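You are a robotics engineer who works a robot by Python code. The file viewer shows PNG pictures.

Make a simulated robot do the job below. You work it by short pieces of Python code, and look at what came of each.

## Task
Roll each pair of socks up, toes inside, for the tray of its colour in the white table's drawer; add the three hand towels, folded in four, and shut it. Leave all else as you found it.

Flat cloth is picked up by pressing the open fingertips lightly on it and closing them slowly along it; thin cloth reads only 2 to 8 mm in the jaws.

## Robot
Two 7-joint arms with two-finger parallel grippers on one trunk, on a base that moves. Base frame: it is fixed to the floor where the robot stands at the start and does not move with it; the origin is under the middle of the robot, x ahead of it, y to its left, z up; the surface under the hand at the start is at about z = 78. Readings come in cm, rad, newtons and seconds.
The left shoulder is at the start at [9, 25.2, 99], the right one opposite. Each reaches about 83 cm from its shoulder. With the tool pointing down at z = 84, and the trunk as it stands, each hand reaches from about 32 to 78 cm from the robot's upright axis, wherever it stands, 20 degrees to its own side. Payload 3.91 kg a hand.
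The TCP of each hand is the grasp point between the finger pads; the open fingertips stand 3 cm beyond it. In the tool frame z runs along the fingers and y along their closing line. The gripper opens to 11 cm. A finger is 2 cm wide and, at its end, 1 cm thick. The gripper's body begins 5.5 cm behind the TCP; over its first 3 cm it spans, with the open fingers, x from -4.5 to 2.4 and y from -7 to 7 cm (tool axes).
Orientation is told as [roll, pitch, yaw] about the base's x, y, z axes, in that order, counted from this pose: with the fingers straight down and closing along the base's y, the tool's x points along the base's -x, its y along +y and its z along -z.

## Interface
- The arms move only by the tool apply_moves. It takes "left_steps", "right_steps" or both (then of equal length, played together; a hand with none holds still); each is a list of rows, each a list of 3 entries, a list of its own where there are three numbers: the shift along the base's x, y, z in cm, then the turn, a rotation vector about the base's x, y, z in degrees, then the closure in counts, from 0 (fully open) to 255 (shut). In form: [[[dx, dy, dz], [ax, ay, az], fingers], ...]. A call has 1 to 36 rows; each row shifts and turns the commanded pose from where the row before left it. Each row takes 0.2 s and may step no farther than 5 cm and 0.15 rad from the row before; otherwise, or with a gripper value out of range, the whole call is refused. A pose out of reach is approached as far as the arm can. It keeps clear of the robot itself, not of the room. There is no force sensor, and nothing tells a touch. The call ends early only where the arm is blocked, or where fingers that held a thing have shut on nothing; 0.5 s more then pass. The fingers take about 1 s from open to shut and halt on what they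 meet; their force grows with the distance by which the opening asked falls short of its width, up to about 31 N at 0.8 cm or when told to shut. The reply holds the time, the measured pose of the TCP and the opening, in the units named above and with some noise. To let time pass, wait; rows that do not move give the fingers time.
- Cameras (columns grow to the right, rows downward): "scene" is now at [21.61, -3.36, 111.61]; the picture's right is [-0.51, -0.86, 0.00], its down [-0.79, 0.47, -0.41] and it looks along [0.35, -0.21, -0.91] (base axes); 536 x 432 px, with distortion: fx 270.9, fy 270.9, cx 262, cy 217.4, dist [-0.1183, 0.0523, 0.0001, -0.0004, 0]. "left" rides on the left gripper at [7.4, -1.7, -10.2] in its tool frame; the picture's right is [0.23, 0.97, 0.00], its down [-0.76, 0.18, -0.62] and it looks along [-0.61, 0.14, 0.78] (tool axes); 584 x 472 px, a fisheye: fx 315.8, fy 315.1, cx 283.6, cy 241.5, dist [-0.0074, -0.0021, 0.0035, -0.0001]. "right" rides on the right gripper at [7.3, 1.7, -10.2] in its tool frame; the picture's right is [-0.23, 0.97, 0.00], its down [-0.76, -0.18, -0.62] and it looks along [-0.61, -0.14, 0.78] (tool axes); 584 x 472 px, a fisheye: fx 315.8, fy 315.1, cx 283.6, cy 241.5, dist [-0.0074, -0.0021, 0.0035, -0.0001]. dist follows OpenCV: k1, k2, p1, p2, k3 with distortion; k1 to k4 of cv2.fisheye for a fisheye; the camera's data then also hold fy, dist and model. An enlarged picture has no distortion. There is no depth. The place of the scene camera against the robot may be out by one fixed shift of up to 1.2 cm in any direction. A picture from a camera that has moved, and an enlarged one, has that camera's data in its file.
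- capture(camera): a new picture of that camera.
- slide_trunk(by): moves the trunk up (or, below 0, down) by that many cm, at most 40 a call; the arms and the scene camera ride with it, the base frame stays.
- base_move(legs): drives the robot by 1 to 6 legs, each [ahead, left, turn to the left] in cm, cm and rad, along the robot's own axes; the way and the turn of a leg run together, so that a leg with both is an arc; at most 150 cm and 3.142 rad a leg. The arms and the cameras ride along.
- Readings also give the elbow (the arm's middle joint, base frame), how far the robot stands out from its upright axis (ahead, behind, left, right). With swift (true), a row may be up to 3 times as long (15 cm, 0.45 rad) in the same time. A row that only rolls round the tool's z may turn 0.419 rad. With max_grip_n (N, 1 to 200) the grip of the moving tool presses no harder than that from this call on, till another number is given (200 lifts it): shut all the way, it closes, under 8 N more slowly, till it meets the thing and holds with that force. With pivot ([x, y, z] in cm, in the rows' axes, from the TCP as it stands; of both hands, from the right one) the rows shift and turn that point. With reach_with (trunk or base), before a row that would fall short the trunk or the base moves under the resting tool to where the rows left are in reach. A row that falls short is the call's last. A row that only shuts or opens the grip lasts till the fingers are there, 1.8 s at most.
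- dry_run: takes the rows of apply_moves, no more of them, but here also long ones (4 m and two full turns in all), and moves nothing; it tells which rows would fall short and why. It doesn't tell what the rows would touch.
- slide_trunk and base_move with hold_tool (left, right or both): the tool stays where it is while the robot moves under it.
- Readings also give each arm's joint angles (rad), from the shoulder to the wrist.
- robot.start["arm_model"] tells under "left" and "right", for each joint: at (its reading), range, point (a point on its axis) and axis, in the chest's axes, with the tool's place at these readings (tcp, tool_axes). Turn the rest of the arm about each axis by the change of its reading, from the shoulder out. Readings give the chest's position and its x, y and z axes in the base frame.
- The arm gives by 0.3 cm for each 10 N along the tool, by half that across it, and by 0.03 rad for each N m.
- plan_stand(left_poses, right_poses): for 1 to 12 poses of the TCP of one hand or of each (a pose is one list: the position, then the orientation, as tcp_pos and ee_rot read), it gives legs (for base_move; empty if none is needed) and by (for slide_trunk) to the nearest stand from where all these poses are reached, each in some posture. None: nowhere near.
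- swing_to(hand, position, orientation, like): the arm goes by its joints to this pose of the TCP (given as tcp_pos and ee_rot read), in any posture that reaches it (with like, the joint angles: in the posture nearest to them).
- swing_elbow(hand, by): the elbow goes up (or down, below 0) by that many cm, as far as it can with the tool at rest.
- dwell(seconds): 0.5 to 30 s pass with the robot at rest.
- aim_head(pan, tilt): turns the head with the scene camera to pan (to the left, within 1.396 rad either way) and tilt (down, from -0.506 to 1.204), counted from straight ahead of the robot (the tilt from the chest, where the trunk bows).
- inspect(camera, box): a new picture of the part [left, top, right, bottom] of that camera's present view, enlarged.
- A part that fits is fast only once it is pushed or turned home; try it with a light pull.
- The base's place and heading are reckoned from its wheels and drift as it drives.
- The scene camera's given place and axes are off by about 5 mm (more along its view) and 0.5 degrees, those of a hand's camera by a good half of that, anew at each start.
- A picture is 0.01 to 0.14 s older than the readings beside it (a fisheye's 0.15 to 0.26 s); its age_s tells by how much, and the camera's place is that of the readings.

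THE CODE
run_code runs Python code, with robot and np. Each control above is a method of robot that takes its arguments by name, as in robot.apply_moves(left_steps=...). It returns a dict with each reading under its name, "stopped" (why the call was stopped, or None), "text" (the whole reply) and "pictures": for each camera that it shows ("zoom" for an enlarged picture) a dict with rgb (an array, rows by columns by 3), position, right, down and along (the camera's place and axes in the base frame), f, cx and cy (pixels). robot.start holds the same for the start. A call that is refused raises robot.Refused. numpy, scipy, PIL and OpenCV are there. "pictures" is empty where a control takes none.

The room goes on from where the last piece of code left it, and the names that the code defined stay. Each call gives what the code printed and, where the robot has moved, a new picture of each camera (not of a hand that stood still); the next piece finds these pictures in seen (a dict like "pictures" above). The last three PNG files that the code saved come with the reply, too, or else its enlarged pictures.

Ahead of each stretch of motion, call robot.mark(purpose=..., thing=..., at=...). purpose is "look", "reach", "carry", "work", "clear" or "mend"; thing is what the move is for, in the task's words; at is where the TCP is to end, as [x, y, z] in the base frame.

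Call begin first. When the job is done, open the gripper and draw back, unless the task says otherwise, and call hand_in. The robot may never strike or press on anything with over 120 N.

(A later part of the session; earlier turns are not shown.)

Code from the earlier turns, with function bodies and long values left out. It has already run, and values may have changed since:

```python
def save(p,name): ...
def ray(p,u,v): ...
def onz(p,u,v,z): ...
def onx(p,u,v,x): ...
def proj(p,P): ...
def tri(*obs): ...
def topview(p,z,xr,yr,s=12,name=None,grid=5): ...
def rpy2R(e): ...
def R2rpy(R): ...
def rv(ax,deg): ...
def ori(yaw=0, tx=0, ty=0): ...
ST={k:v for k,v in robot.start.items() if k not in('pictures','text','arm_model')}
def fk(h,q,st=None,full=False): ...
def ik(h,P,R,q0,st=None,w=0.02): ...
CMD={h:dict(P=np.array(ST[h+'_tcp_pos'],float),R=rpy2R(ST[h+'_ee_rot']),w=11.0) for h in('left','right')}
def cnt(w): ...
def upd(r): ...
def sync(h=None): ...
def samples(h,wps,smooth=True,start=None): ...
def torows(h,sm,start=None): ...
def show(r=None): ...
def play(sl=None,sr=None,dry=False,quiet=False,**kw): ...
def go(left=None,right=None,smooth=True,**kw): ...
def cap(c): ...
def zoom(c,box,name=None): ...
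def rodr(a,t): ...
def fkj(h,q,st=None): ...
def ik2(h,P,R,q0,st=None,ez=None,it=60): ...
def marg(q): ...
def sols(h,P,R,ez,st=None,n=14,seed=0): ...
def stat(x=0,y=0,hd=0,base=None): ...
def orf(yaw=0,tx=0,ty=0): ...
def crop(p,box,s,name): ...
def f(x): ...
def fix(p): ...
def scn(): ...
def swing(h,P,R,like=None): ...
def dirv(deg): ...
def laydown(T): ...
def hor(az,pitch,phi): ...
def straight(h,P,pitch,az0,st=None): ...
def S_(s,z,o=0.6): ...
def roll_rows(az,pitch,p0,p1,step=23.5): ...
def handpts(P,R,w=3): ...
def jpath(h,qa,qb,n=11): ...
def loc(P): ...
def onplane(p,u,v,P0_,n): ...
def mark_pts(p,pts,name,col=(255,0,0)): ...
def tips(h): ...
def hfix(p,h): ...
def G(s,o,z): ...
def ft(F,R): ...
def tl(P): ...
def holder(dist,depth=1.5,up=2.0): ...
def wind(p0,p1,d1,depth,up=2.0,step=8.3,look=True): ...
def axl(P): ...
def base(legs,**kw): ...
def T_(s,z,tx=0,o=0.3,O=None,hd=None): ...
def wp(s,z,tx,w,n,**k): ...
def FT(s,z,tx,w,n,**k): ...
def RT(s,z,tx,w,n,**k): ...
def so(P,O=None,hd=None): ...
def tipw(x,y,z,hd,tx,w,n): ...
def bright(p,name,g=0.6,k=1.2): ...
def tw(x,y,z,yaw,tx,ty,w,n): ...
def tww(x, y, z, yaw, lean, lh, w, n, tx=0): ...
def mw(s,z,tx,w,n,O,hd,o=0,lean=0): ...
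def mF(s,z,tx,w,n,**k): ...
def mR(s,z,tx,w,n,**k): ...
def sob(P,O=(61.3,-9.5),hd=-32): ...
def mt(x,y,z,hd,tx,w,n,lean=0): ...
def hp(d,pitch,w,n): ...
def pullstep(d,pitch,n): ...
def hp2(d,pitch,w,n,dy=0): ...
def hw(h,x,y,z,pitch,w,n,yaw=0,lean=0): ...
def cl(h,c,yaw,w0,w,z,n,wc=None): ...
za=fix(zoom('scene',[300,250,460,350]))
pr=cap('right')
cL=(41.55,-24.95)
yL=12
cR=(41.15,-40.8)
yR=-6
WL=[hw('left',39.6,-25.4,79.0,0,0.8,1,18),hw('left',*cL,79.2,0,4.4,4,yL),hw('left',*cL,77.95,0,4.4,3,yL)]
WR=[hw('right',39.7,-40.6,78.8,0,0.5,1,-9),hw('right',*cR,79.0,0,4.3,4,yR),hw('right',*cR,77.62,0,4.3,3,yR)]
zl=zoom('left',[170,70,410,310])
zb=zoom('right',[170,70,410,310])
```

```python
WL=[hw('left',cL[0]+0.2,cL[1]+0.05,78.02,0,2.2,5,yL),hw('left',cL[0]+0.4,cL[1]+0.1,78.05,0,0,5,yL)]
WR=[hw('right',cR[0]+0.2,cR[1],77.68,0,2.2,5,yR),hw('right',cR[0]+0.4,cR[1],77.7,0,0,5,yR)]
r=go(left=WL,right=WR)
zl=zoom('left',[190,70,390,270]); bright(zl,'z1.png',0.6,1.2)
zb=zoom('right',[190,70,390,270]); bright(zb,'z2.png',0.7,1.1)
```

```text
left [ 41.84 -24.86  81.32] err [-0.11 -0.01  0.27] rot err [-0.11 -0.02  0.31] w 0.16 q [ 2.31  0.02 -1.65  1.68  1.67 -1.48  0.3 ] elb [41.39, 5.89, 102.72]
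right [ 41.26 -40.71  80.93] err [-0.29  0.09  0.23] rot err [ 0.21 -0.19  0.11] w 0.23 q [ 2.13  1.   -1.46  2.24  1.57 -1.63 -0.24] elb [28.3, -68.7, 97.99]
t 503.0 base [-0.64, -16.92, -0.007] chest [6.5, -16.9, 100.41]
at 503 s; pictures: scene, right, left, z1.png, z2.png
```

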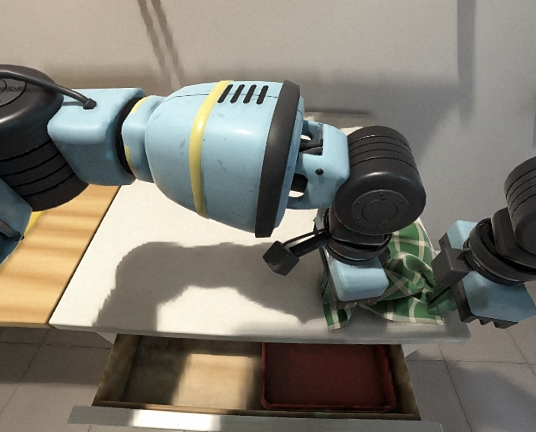

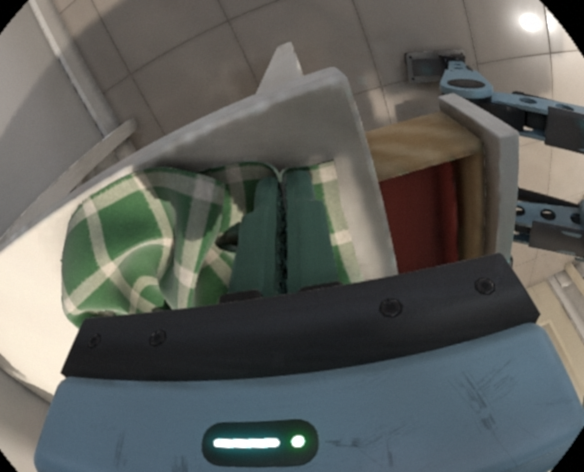

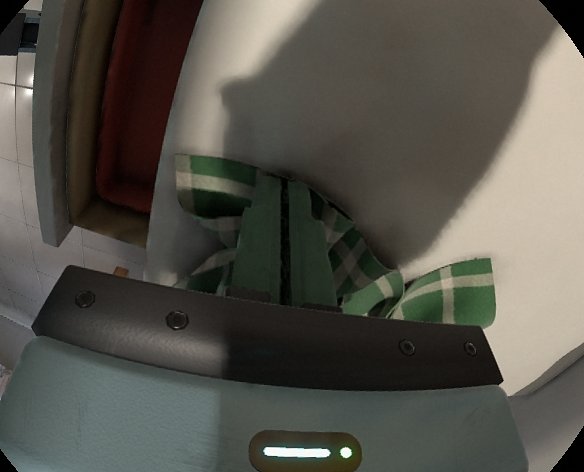

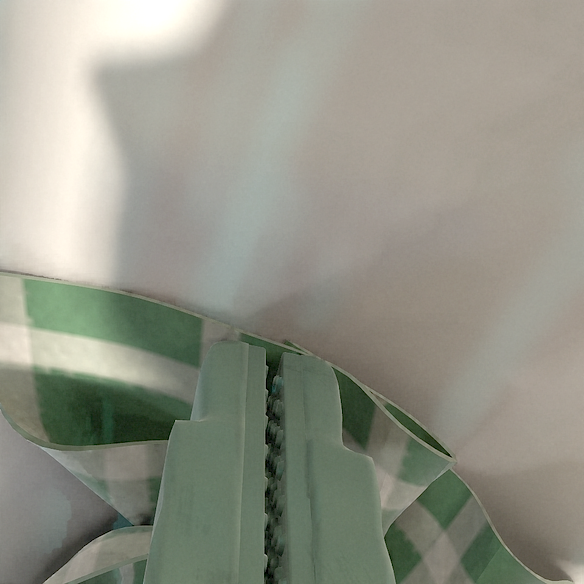

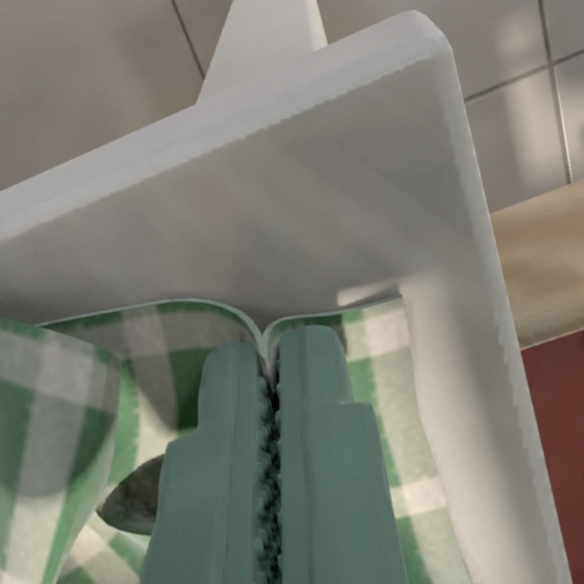

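```python
WL=[hw('left',41.8,-24.8,78.8,0,1.2,2,yL),hw('left',40.2,-24.6,81.5,0,3.8,3,yL)]
r=go(left=WL)
pl=hfix(cap('left'),'left')
zl=zoom('left',[170,70,410,310]); bright(zl,'z1.png',0.6,1.2)
bright(topview(pl,78.3,(32,48),(-34,-18),36,grid=2),'t1.png',0.7,1.2)
```

```text
left [ 40.11 -24.62  84.45] err [-0.09 -0.02 -0.05] rot err [0.12 0.26 0.31] w 3.76 q [ 2.37  0.03 -1.61  1.73  1.74 -1.51  0.34] elb [41.21, 6.21, 104.81]
right [ 41.29 -40.71  80.93] err [-0.26  0.09  0.23] rot err [ 0.16 -0.13  0.11] w 0.23 q [ 2.12  1.   -1.46  2.24  1.57 -1.62 -0.24] elb [28.19, -68.69, 98.09]
t 504.4 base [-0.64, -16.92, -0.007] chest [6.52, -16.91, 100.53]
at 504 s; pictures: scene, left, z1.png, t1.png
```

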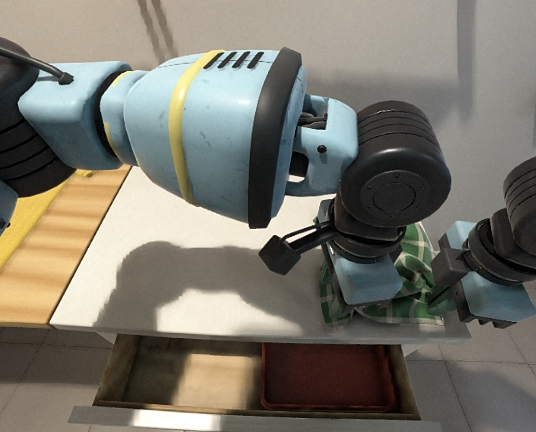

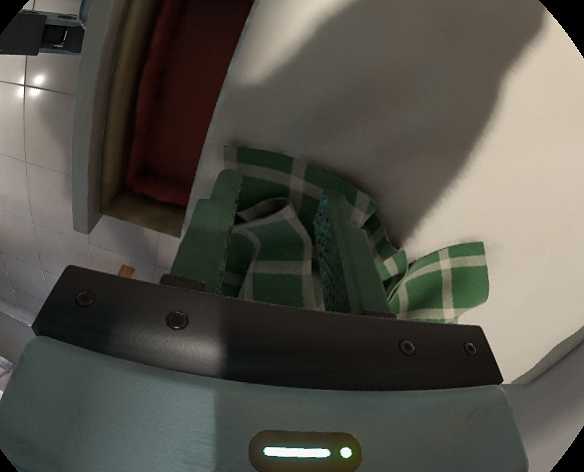

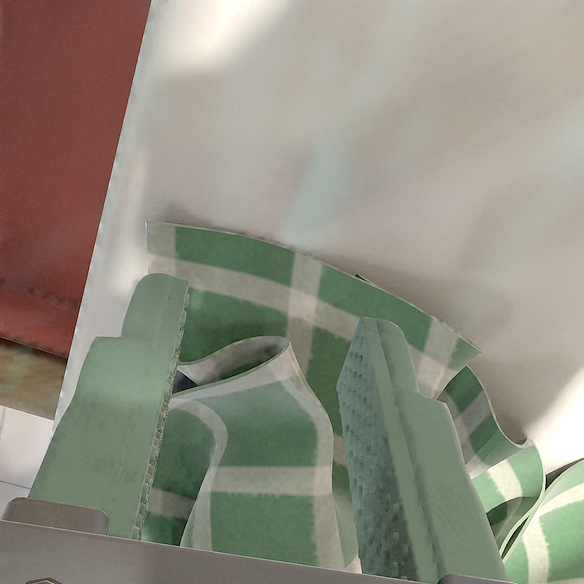

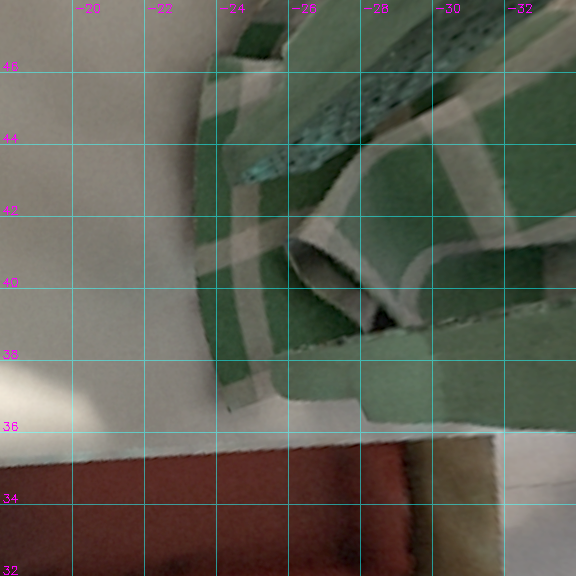

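```python
cL=(39.7,-24.4)
WL=[hw('left',*cL,79.0,1.5,3.5,2,yL),hw('left',*cL,77.92,1.5,3.5,3,yL),hw('left',cL[0]+0.1,cL[1],77.95,1.5,1.8,5,yL),hw('left',cL[0]+0.2,cL[1],77.98,1.5,0,5,yL)]
r=go(left=WL)
zl=zoom('left',[190,70,390,270]); bright(zl,'z1.png',0.6,1.2)
```

```text
left [ 39.65 -24.42  81.21] err [-0.17 -0.    0.23] rot err [-0.23 -0.27  0.14] w 0.23 q [ 2.32  0.03 -1.66  1.78  1.64 -1.47  0.39] elb [41.41, 6.21, 103.19]
right [ 41.28 -40.71  80.93] err [-0.27  0.09  0.23] rot err [ 0.16 -0.13  0.11] w 0.23 q [ 2.12  1.   -1.46  2.24  1.56 -1.62 -0.24] elb [28.19, -68.69, 98.09]
t 509.0 base [-0.64, -16.92, -0.007] chest [6.5, -16.91, 100.53]
at 509 s; pictures: scene, left, z1.png
```

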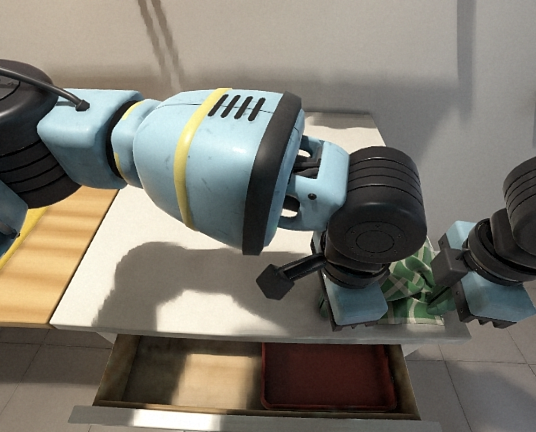

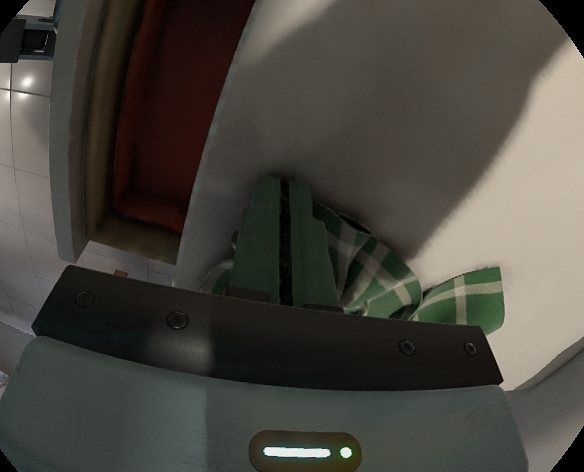

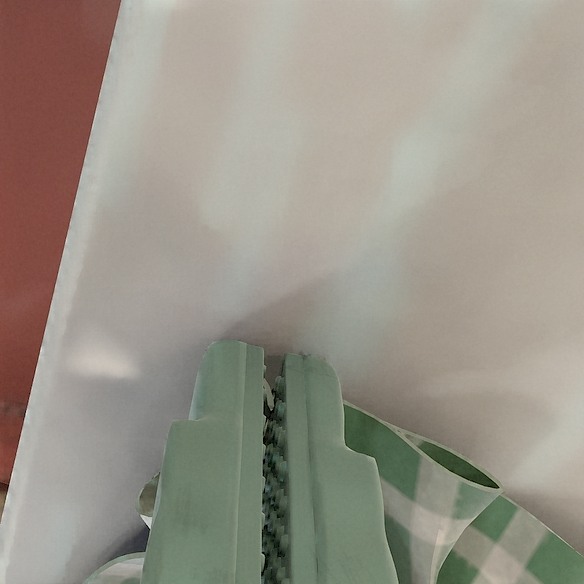

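```python
WL=[hw('left',40.8,-22.3,85,5,0,3,6,4),hw('left',44,-20,100,25,0,5,0,14),hw('left',46,-19.7,118,45,0,7,0,22)]
WR=[hw('right',42,-41,84,5,0,3,-3,4),hw('right',44,-41.5,98.5,25,0,5,0,10),hw('right',46,-41.7,116.3,45,0,7,0,15)]
r=go(left=WL,right=WR,dry=True)
if 'every row' in r['text']:
    robot.mark(purpose='work',thing='green hand towel',at=[float(x) for x in WL[-1][0]])
    r=go(left=WL,right=WR)
```

```text
left rows 15 max step 3.18 max deg 4.76
right rows 15 max step 3.01 max deg 4.26
left hand would fall short: row 9, 10, 11, 12, 13, 14, 15 (row 9: the arm would meet the robot's body; short by 0.6 cm and 0.017 rad; the last pose is in reach with the trunk moved by 15.0 cm; with reach_with the robot looks for a place from which the rows are in reach)
at 509 s; pictures: scene
```

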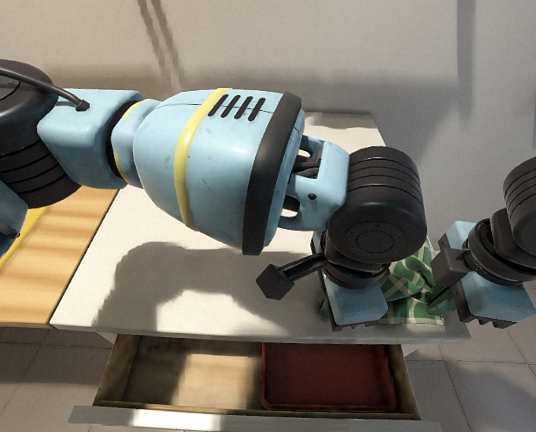

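```python
WL=[hw('left',40.8,-22.3,84,5,0,3,6,4),hw('left',44,-20,92,20,0,4,0,12)]
WR=[hw('right',42,-41,83,5,0,3,-3,4),hw('right',44,-41.5,90.5,20,0,4,0,9)]
robot.mark(purpose='work',thing='green hand towel',at=[44,-19,120])
r=go(left=WL,right=WR,quiet=True)
def trunk(by,**kw):
    r=robot.slide_trunk(by=by,**kw); upd(r); w={h:CMD[h]['w'] for h in CMD}; sync()
    for h in w: CMD[h]['w']=w[h]
    print('trunk',r['stopped'],ST['chest position'],ST['chest axes'][0],ST['stands out'],ST['trunk travel left (down, up)'])
    if r['stopped']: print(r['text'])
    return r
r=trunk(15); show()
WL=[hw('left',46,-19.7,118,45,0,6,0,20)]
WR=[hw('right',46,-41.7,116.3,45,0,6,0,15)]
r=go(left=WL,right=WR,dry=True)
```

```text
trunk None [3.84, -16.9, 114.6] [0.8928, -0.0037, -0.4504] [47.0, 29.0, 37.0, 60.0] [-40.2, 11.2]
left [ 42.98 -19.34 109.64] err [0. 0. 0.] rot err [0. 0. 0.] w 0.23 q [ 2.09  0.24 -1.2   1.94  1.38 -1.74  0.04] elb [38.63, 13.5, 116.39]
right [ 42.71 -41.91 108.26] err [0. 0. 0.] rot err [0. 0. 0.] w 0.23 q [ 1.77  1.   -0.81  2.24  1.53 -1.8  -0.46] elb [24.9, -69.11, 110.49]
t 513.4 base [-0.63, -16.92, -0.007] chest [3.84, -16.9, 114.6]
left rows 6 max step 1.74 max deg 4.39
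right rows 6 max step 1.7 max deg 4.3
every row is in reach
at 514 s; pictures: scene, right, left
```

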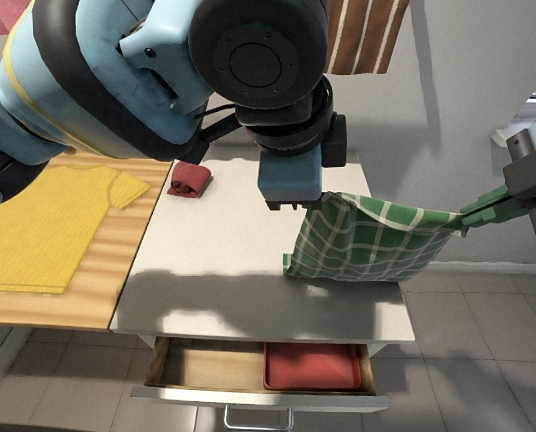

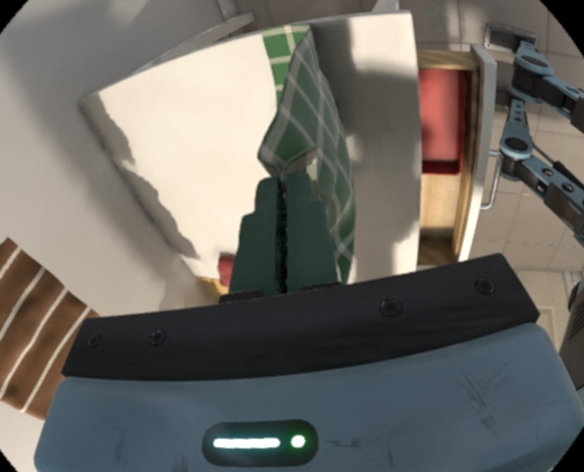

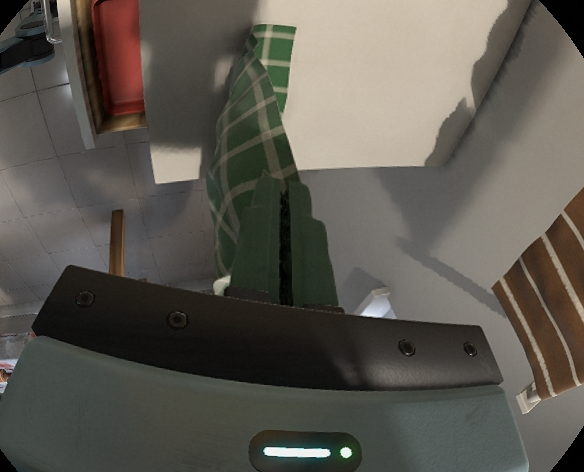

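```python
WL=[hw('left',43.5,-19.5,115.5,38,0,5,0,20)]
WR=[hw('right',43.5,-41.8,113.8,38,0,5,0,14)]
r=go(left=WL,right=WR)
pl=hfix(cap('left'),'left'); pr=cap('right'); ps=scn()
za=fix(zoom('scene',[270,120,520,330])); bright(za,'z1.png',0.8,1.1)
```

```text
left [ 41.66 -18.5  117.81] err [-0.1  -0.03  0.09] rot err [ 0.03 -0.09  0.26] w 0.23 q [ 2.2   0.31 -1.1   2.11  1.25 -1.71  0.04] elb [37.68, 15.62, 120.19]
right [ 41.69 -42.51 116.23] err [-0.02  0.02  0.14] rot err [ 0.29 -0.3  -0.02] w 0.23 q [ 1.83  1.09 -0.64  2.34  1.51 -1.68 -0.5 ] elb [22.49, -70.88, 112.59]
t 515.6 base [-0.64, -16.91, -0.007] chest [3.8, -16.89, 114.6]
at 516 s; pictures: scene, right, left, z1.png
```

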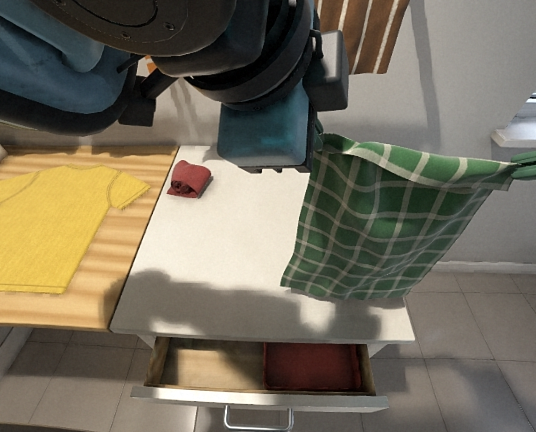

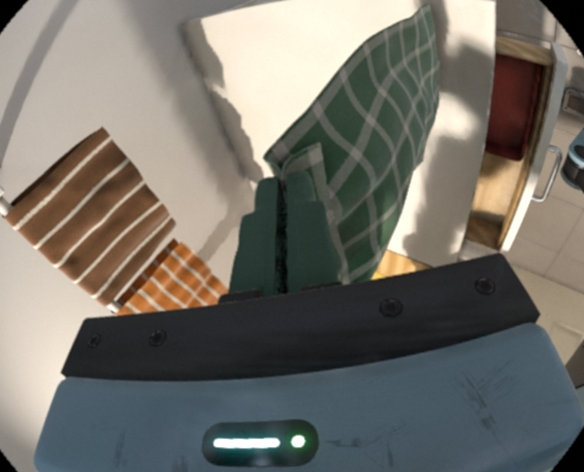

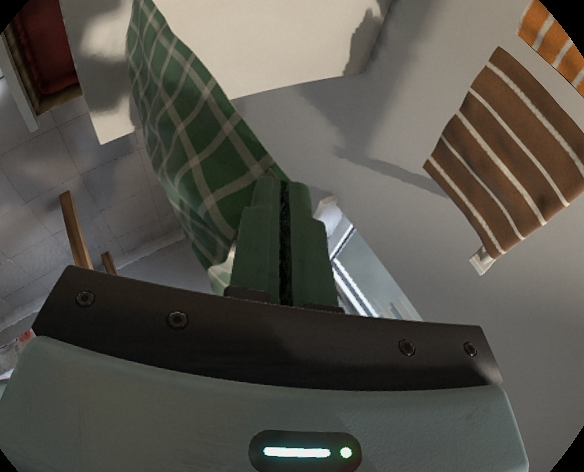

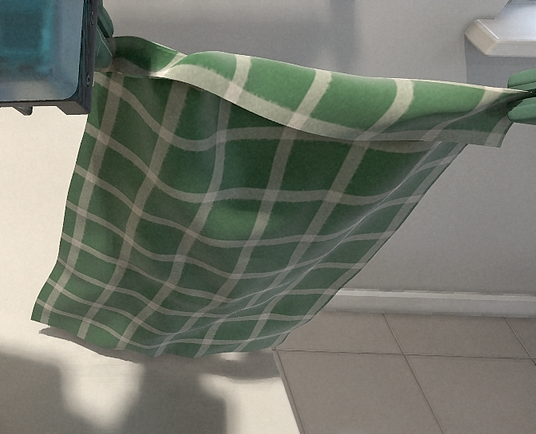

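```python
print('RB',tri((za,272,348),(pr,429,6)),'LB',tri((za,31,318),(pr,422,163)))
print('right top corner',tri((za,500,147),(pr,320,144)))
for h in('left','right'): print(h,np.array(ST[h+'_tcp_pos'])+3*rpy2R(ST[h+'_ee_rot'])[:,2])
print('table FL,FR',onz(ps,110,328,78.15),onz(ps,415,340,78.15))
```

```text
RB (array([ 45.32, -43.14,  80.68]), [0.72, 0.72]) LB (array([ 45.14, -18.71,  82.78]), [0.74, 0.74])
right top corner (array([ 43.22, -42.53, 110.83]), [0.02, 0.02])
left [ 43.4  -19.52 115.59]
right [ 43.49 -41.77 113.95]
table FL,FR [33.85 13.93 78.15] [ 37.18 -44.72  78.15]
at 516 s; pictures: none, as the robot has not moved
```

```python
def both(x,z,pitch,n,lean=(15,10),yc=-28.9,sp=22.4,dz=-1.7,dx=0,w=0):
    return hw('left',x,yc+sp/2,z,pitch,w,n,0,lean[0]),hw('right',x+dx,yc-sp/2,z+dz,pitch,w,n,0,lean[1])
seq=[both(41.5,114,36,3,(22,14)),both(46.5,111.6,36,3,(20,13)),both(52,108,35,3,(17,12)),both(56.5,103.5,32,3,(15,10))]
WL=[s[0] for s in seq]; WR=[s[1] for s in seq]
seq2=[both(63.5,94.5,25,5,(10,8)),both(57,89,25,4,(6,5),dz=-1,dx=0.7),both(47.2,80.5,25,6,(2,2),dz=0,dx=1.7)]
r=go(left=WL+[s[0] for s in seq2],right=WR+[s[1] for s in seq2],dry=True)
if 'every row' in r['text']:
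    r=go(left=WL,right=WR)
    za=fix(zoom('scene',[250,140,480,340])); bright(za,'z1.png',0.8,1.1)
```

```text
left rows 27 max step 2.65 max deg 1.72
right rows 27 max step 2.68 max deg 1.46
every row is in reach
left [ 54.84 -16.93 106.1 ] err [-0.12 -0.01  0.14] rot err [0.08 0.06 0.09] w 0.23 q [ 1.98  0.34 -1.27  1.77  1.09 -1.49 -0.27] elb [38.0, 16.7, 112.92]
right [ 54.87 -40.58 104.45] err [-0.06  0.04  0.14] rot err [ 0.33 -0.34 -0.17] w 0.23 q [ 1.66  0.86 -0.89  1.99  1.13 -1.55 -0.68] elb [27.78, -66.0, 107.11]
t 521.2 base [-0.64, -16.92, -0.007] chest [3.73, -16.91, 114.77]
at 521 s; pictures: scene, right, left, z1.png
```

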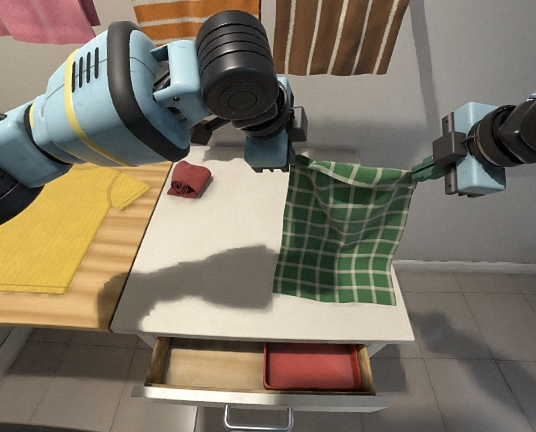

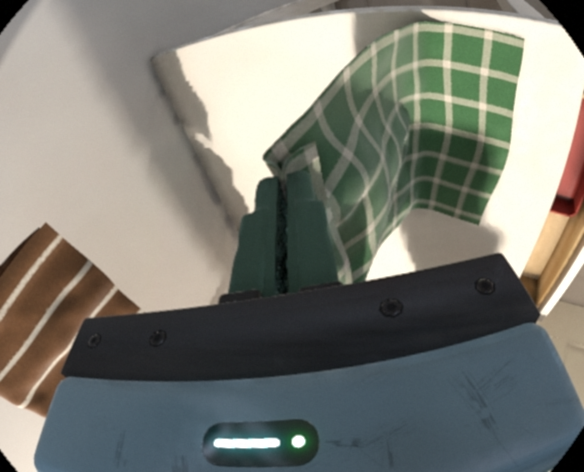

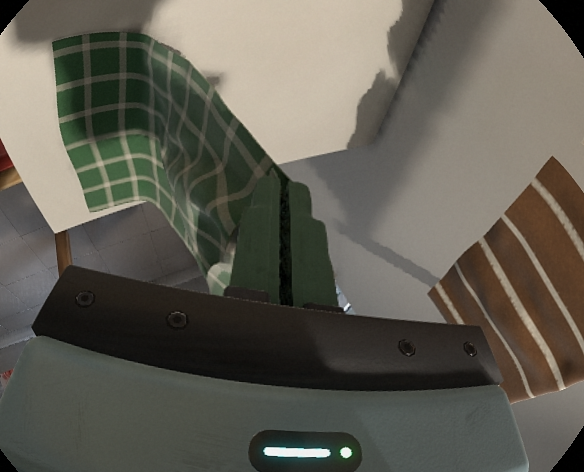

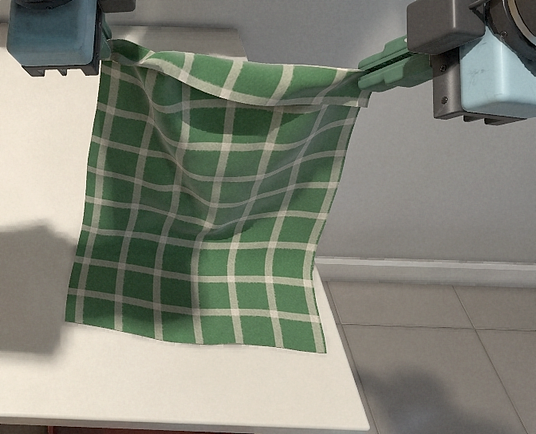

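```python
pl=hfix(cap('left'),'left'); pr=cap('right')
print('scene',onz(za,65,321,78.2),onz(za,326,353,78.2))
print('left cam',onz(pl,52,40,78.2),onz(pl,89,212,78.2))
print('right cam',onz(pr,480,224,78.1),onz(pr,524,39,78.1))
print('right edge',onz(pr,400,10,78.1),onz(pr,560,21,78.1))
```

```text
scene [ 44.87 -16.97  78.2 ] [ 43.98 -42.52  78.2 ]
left cam [ 44.31 -16.08  78.2 ] [ 43.68 -41.58  78.2 ]
right cam [ 44.49 -17.48  78.1 ] [ 43.61 -42.91  78.1 ]
right edge [ 55.81 -44.32  78.1 ] [ 40.19 -45.56  78.1 ]
at 522 s; pictures: none, as the robot has not moved
```

```python
seq2=[both(61,99,28,3,(12,9),yc=-29,sp=23.6),both(65,94.3,25,3,(10,8),yc=-29.1,sp=24.2),both(59,89.5,25,4,(6,5),yc=-29.2,sp=24.4,dz=-1.0,dx=0.5),both(48.5,83,25,6,(2,2),yc=-29.2,sp=24.5,dz=0,dx=1.0)]
r=go(left=[s[0] for s in seq2],right=[s[1] for s in seq2])
pl=hfix(cap('left'),'left'); pr=cap('right')
za=fix(zoom('scene',[250,170,450,330])); bright(za,'z1.png',0.8,1.1)
```

```text
left [ 47.17 -16.91  85.89] err [-0.06 -0.06  0.17] rot err [0.21 0.09 0.26] w 0.23 q [ 1.72  0.28 -1.56  1.87  0.82 -1.56  0.01] elb [36.89, 14.4, 103.62]
right [ 48.27 -41.61  85.83] err [ 0.04 -0.06  0.11] rot err [ 0.08 -0.08 -0.15] w 0.23 q [ 1.33  0.95 -1.09  2.13  0.81 -1.43 -0.51] elb [22.7, -67.61, 100.9]
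t 526.1 base [-0.64, -16.92, -0.007] chest [3.76, -16.92, 114.76]
at 526 s; pictures: scene, right, left, z1.png
```

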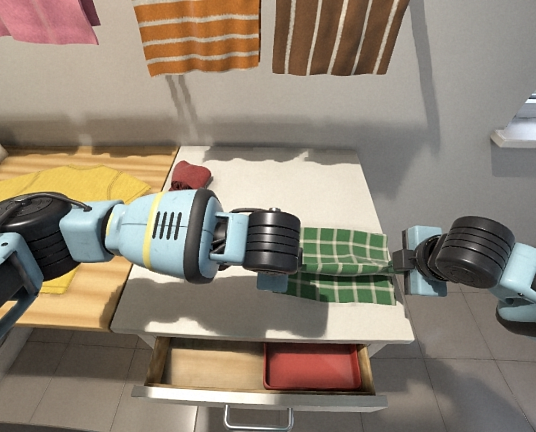

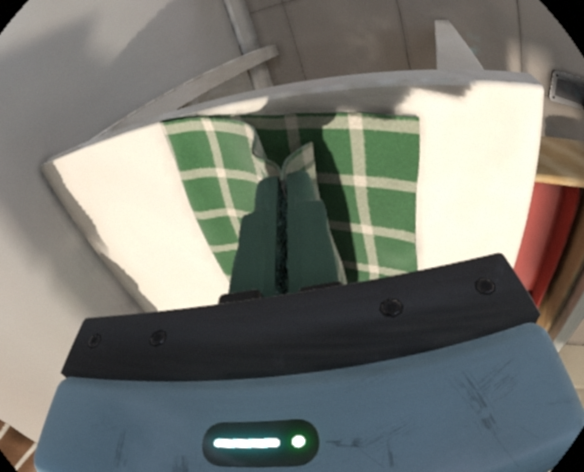

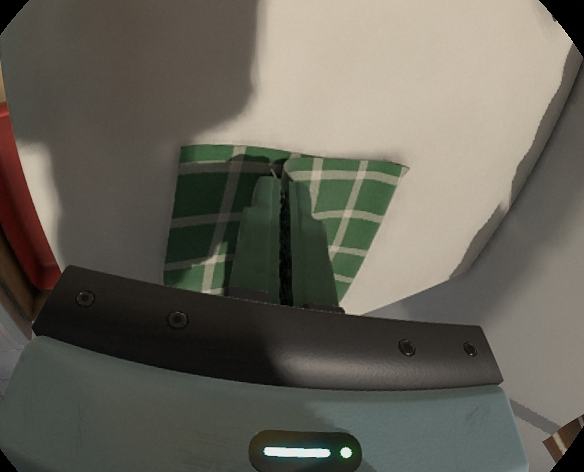

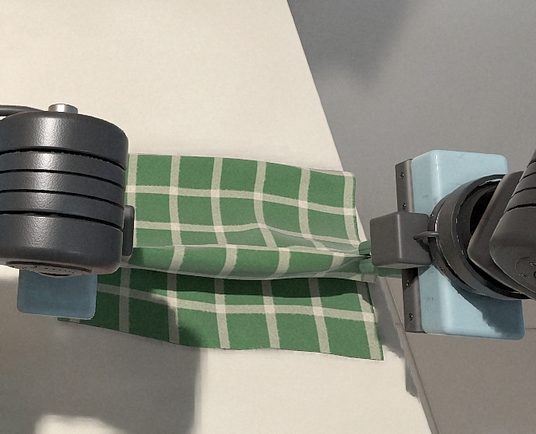

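```python
seq=[both(47.4,82.3,2,3,(1,1),yc=-29.2,sp=24.6,dz=0,dx=1.0),both(47.9,80.2,-8,2,(0,0),yc=-29.2,sp=24.7,dz=-0.2,dx=1.0),both(48.9,78.7,-4,3,(0,0),yc=-29.2,sp=24.7,dz=-0.35,dx=1.0)]
r=go(left=[s[0] for s in seq],right=[s[1] for s in seq])
za=fix(zoom('scene',[260,200,440,330])); bright(za,'z1.png',0.8,1.1)
```

```text
left [ 49.1  -16.89  81.81] err [-0.01 -0.04  0.12] rot err [ 0.29  0.01 -0.3 ] w 0.23 q [ 1.66  0.16 -1.45  1.39  1.26 -1.59 -0.37] elb [36.88, 10.7, 102.19]
right [ 50.16 -41.51  81.49] err [0.05 0.04 0.15] rot err [ 0.11 -0.22 -0.1 ] w 0.23 q [ 1.45  0.72 -1.14  1.65  1.2  -1.66 -0.75] elb [28.42, -62.11, 100.09]
t 528.4 base [-0.64, -16.91, -0.007] chest [3.74, -16.9, 114.8]
at 528 s; pictures: scene, right, left, z1.png
```

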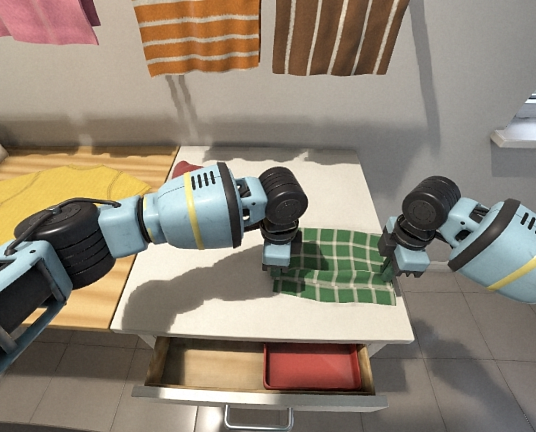

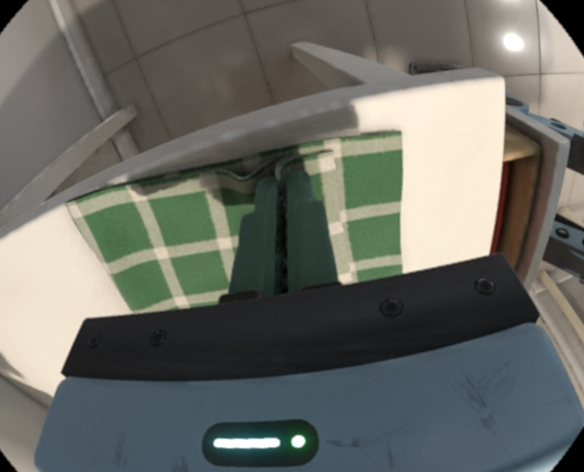

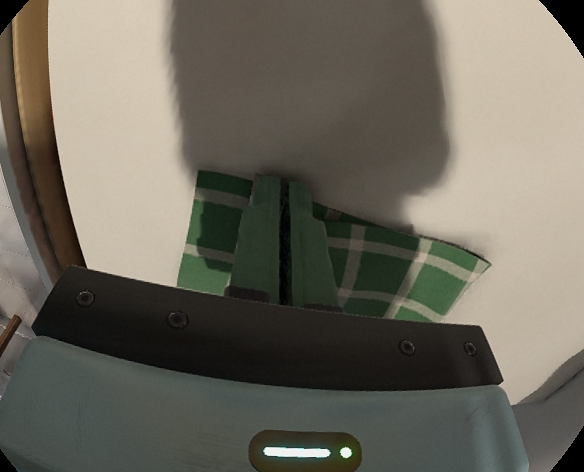

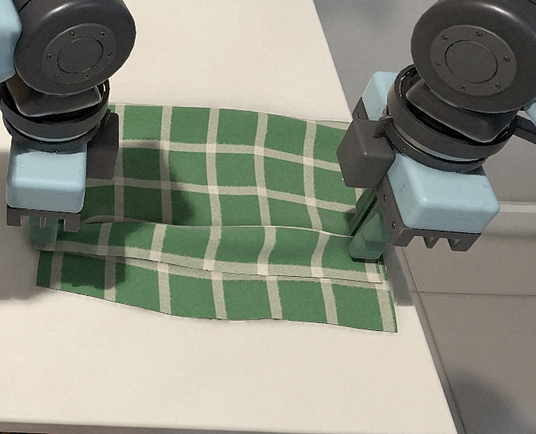

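```python
def op(h,xf,y,z,w,n,pitch=0,yaw=0): return hw(h,xf-w/2,y,z,pitch,w,n,yaw,0)
WL=[op('left',49.05,-16.85,78.35,0,2),op('left',49.05,-16.85,78.33,3.9,5),op('left',49.0,-16.85,80.5,4.2,2),hw('left',46,-14,86,0,4.5,3)]
WR=[op('right',50.05,-41.55,78.0,0,2),op('right',50.05,-41.55,77.98,4.5,5),op('right',50.0,-41.55,80.2,4.8,2),hw('right',48,-42.5,86,0,4.8,3)]
r=go(left=WL,right=WR)
pl=hfix(cap('left'),'left'); pr=cap('right')
za=fix(zoom('scene',[260,200,440,330])); bright(za,'z1.png',0.8,1.1)
bright(topview(pl,78.4,(38,68),(-46,-12),20),'t1.png',0.8,1.1)
bright(topview(pr,78.3,(38,68),(-46,-12),20),'t2.png',0.8,1.1)
```

```text
left [ 45.91 -14.06  89.11] err [-0.09 -0.06  0.11] rot err [ 0.11 -0.11 -0.01] w 4.45 q [ 1.76  0.31 -1.41  1.72  1.32 -1.68 -0.19] elb [37.19, 15.4, 105.49]
right [ 48.03 -42.47  89.16] err [0.03 0.03 0.16] rot err [-0.  -0.4 -0.1] w 4.75 q [ 1.51  0.82 -1.05  1.87  1.26 -1.77 -0.65] elb [27.31, -64.9, 102.79]
t 531.5 base [-0.64, -16.92, -0.007] chest [3.77, -16.91, 114.74]
at 532 s; pictures: scene, right, left, z1.png, t1.png, t2.png
```

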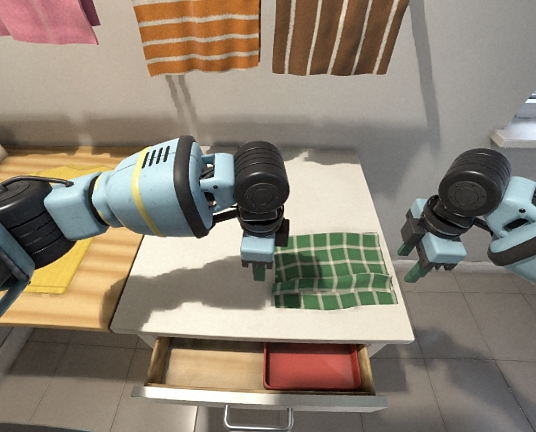

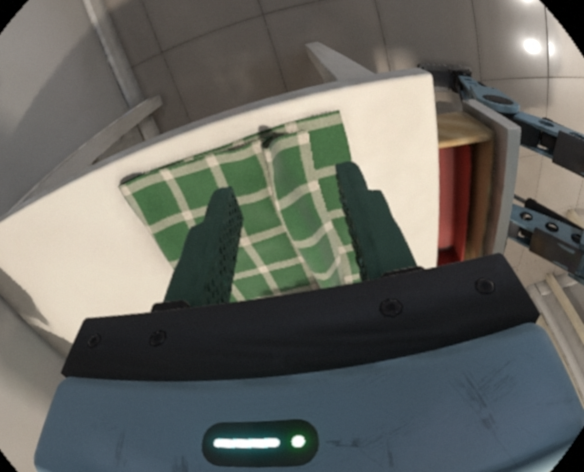

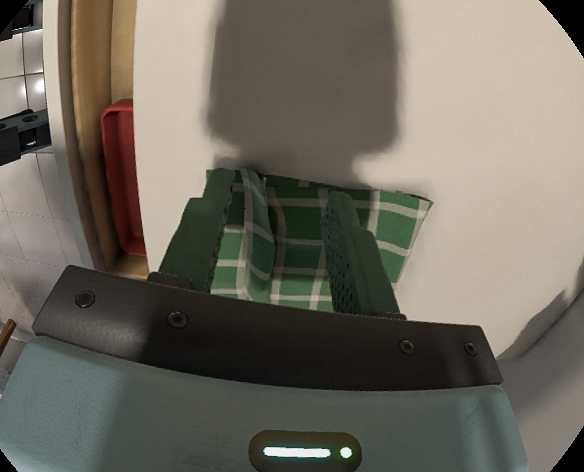

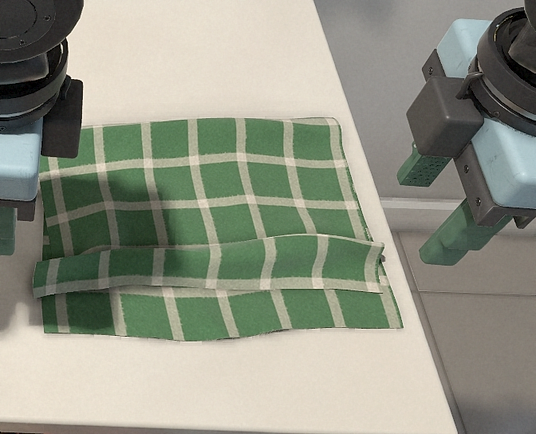

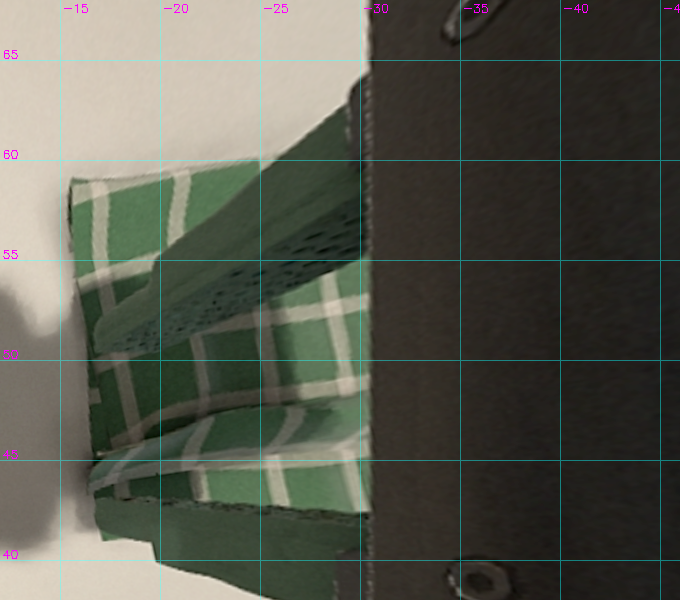

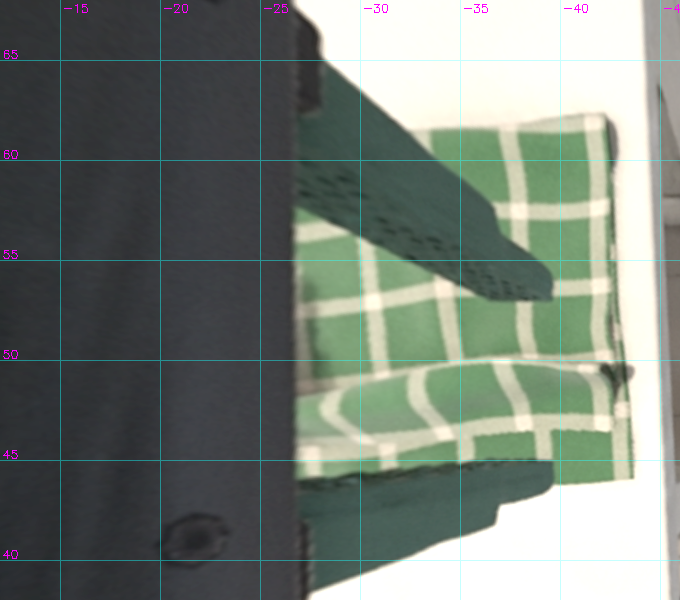

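```python
WL=[op('left',48.2,-19.3,81.8,2.8,4)]
WR=[op('right',51.2,-40.0,81.5,3.2,4)]
robot.mark(purpose='mend',thing='green hand towel',at=[46.8,-19.3,81.1])
r=go(left=WL,right=WR)
zl=zoom('left',[170,70,410,310]); bright(zl,'z1.png',0.7,1.1)
zb=zoom('right',[170,70,410,310]); bright(zb,'z2.png',0.8,1.0)
pl=hfix(cap('left'),'left'); pr=cap('right')
a=topview(pl,78.8,(38,54),(-26,-13),26,grid=2); b=topview(pr,78.6,(38,54),(-46,-33),26,grid=2)
bright(np.hstack([a,b]),'tv.png',0.8,1.1)
```

```text
left [ 46.74 -19.36  84.89] err [-0.06 -0.06  0.09] rot err [ 0.23 -0.   -0.01] w 2.84 q [ 1.71  0.14 -1.46  1.52  1.24 -1.62 -0.22] elb [37.42, 9.99, 103.6]
right [ 49.63 -39.96  84.66] err [0.03 0.04 0.16] rot err [-0.   -0.29 -0.1 ] w 3.17 q [ 1.48  0.73 -1.13  1.76  1.18 -1.69 -0.66] elb [28.59, -62.42, 101.0]
t 532.8 base [-0.64, -16.92, -0.007] chest [3.75, -16.91, 114.86]
at 533 s; pictures: scene, right, left, z1.png, z2.png, tv.png
```

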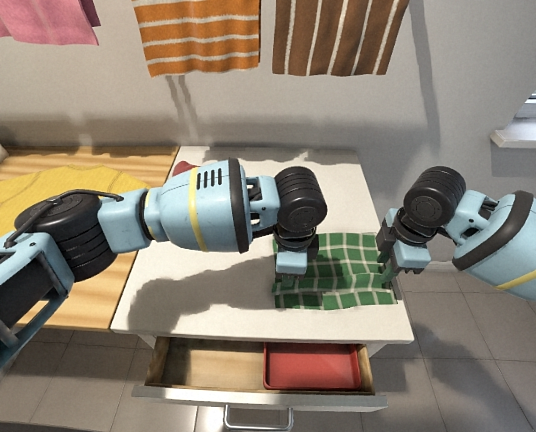

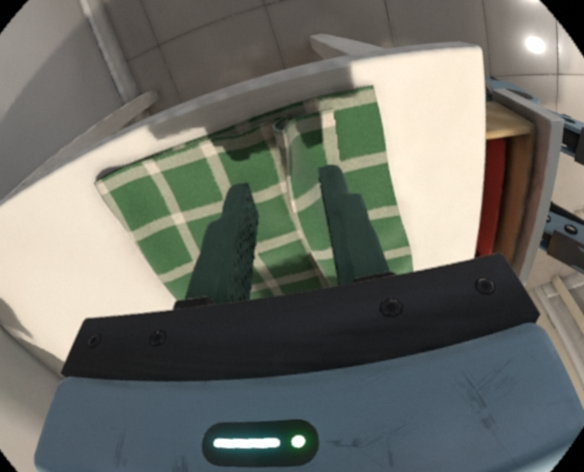

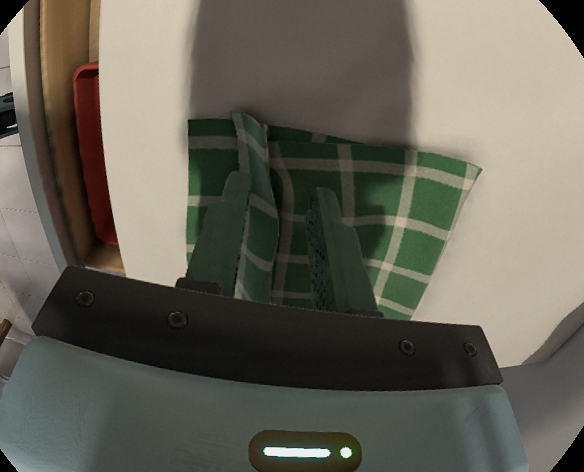

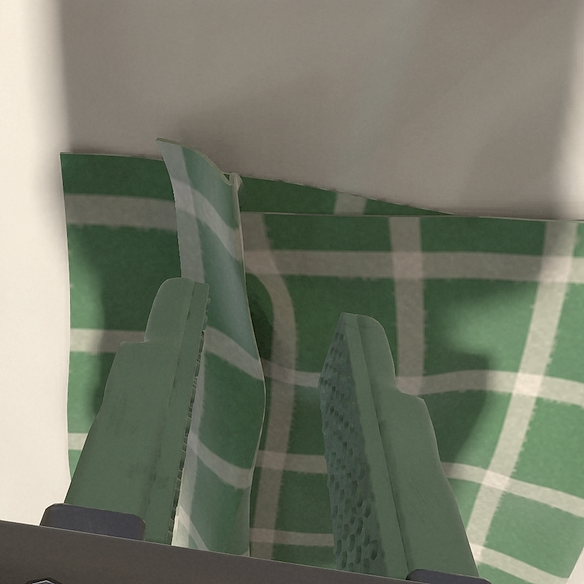

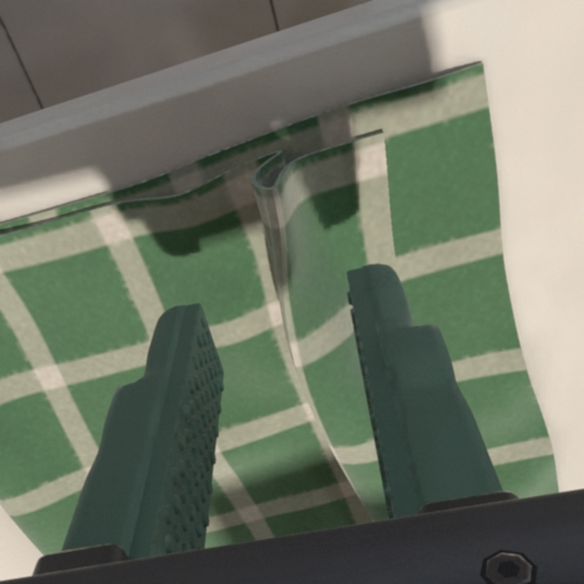

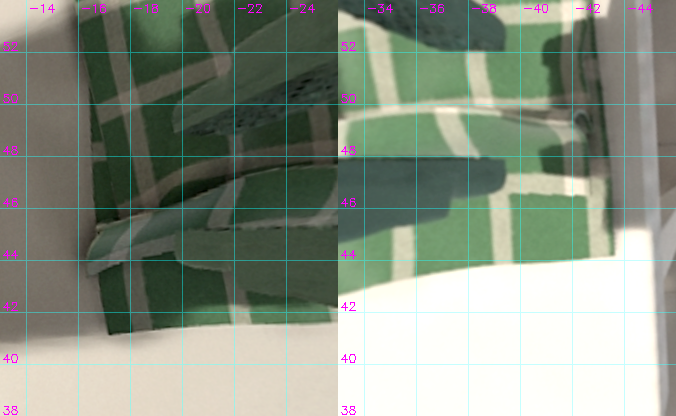

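```python
WL=[op('left',48.1,-19.3,79.2,2.8,2,-0.7),op('left',48.1,-19.3,78.08,2.8,3,-0.7)]
WR=[op('right',51.2,-40.3,79.0,3.2,2,-0.7),op('right',51.2,-40.3,77.72,3.2,3,-0.7)]
r=go(left=WL,right=WR)
WL=[op('left',48.1,-19.3,78.1,5.8,6,-0.5)]
WR=[op('right',51.2,-40.3,77.74,6.2,6,-0.5)]
r=go(left=WL,right=WR)
zl=zoom('left',[150,70,410,310]); bright(zl,'z1.png',0.7,1.1)
zb=zoom('right',[150,70,410,310]); bright(zb,'z2.png',0.8,1.0)
za=fix(zoom('scene',[260,200,440,330])); bright(za,'z3.png',0.8,1.1)
```

```text
left [ 46.69 -19.36  81.5 ] err [-0.05 -0.06  0.42] rot err [ 0.11 -0.18 -0.01] w 2.84 q [ 1.66  0.14 -1.49  1.47  1.2  -1.57 -0.25] elb [36.79, 9.7, 101.89]
right [ 49.6  -40.29  80.86] err [-0.04  0.01  0.14] rot err [-0.11 -0.59  0.01] w 3.15 q [ 1.42  0.72 -1.15  1.71  1.13 -1.62 -0.69] elb [27.98, -62.22, 99.61]
t 534.1 base [-0.64, -16.91, -0.007] chest [3.71, -16.89, 114.87]
left [ 45.31 -19.39  81.52] err [ 0.08 -0.09  0.42] rot err [-0.   -0.1  -0.18] w 5.72 q [ 1.64  0.15 -1.49  1.53  1.19 -1.57 -0.2 ] elb [36.59, 10.21, 101.49]
right [ 48.23 -40.27  80.87] err [0.1  0.03 0.13] rot err [-0.23 -0.04  0.01] w 6.25 q [ 1.41  0.75 -1.15  1.77  1.13 -1.63 -0.66] elb [27.31, -62.8, 99.47]
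t 535.9 base [-0.64, -16.92, -0.007] chest [3.73, -16.9, 114.86]
at 536 s; pictures: scene, right, left, z1.png, z2.png, z3.png
```

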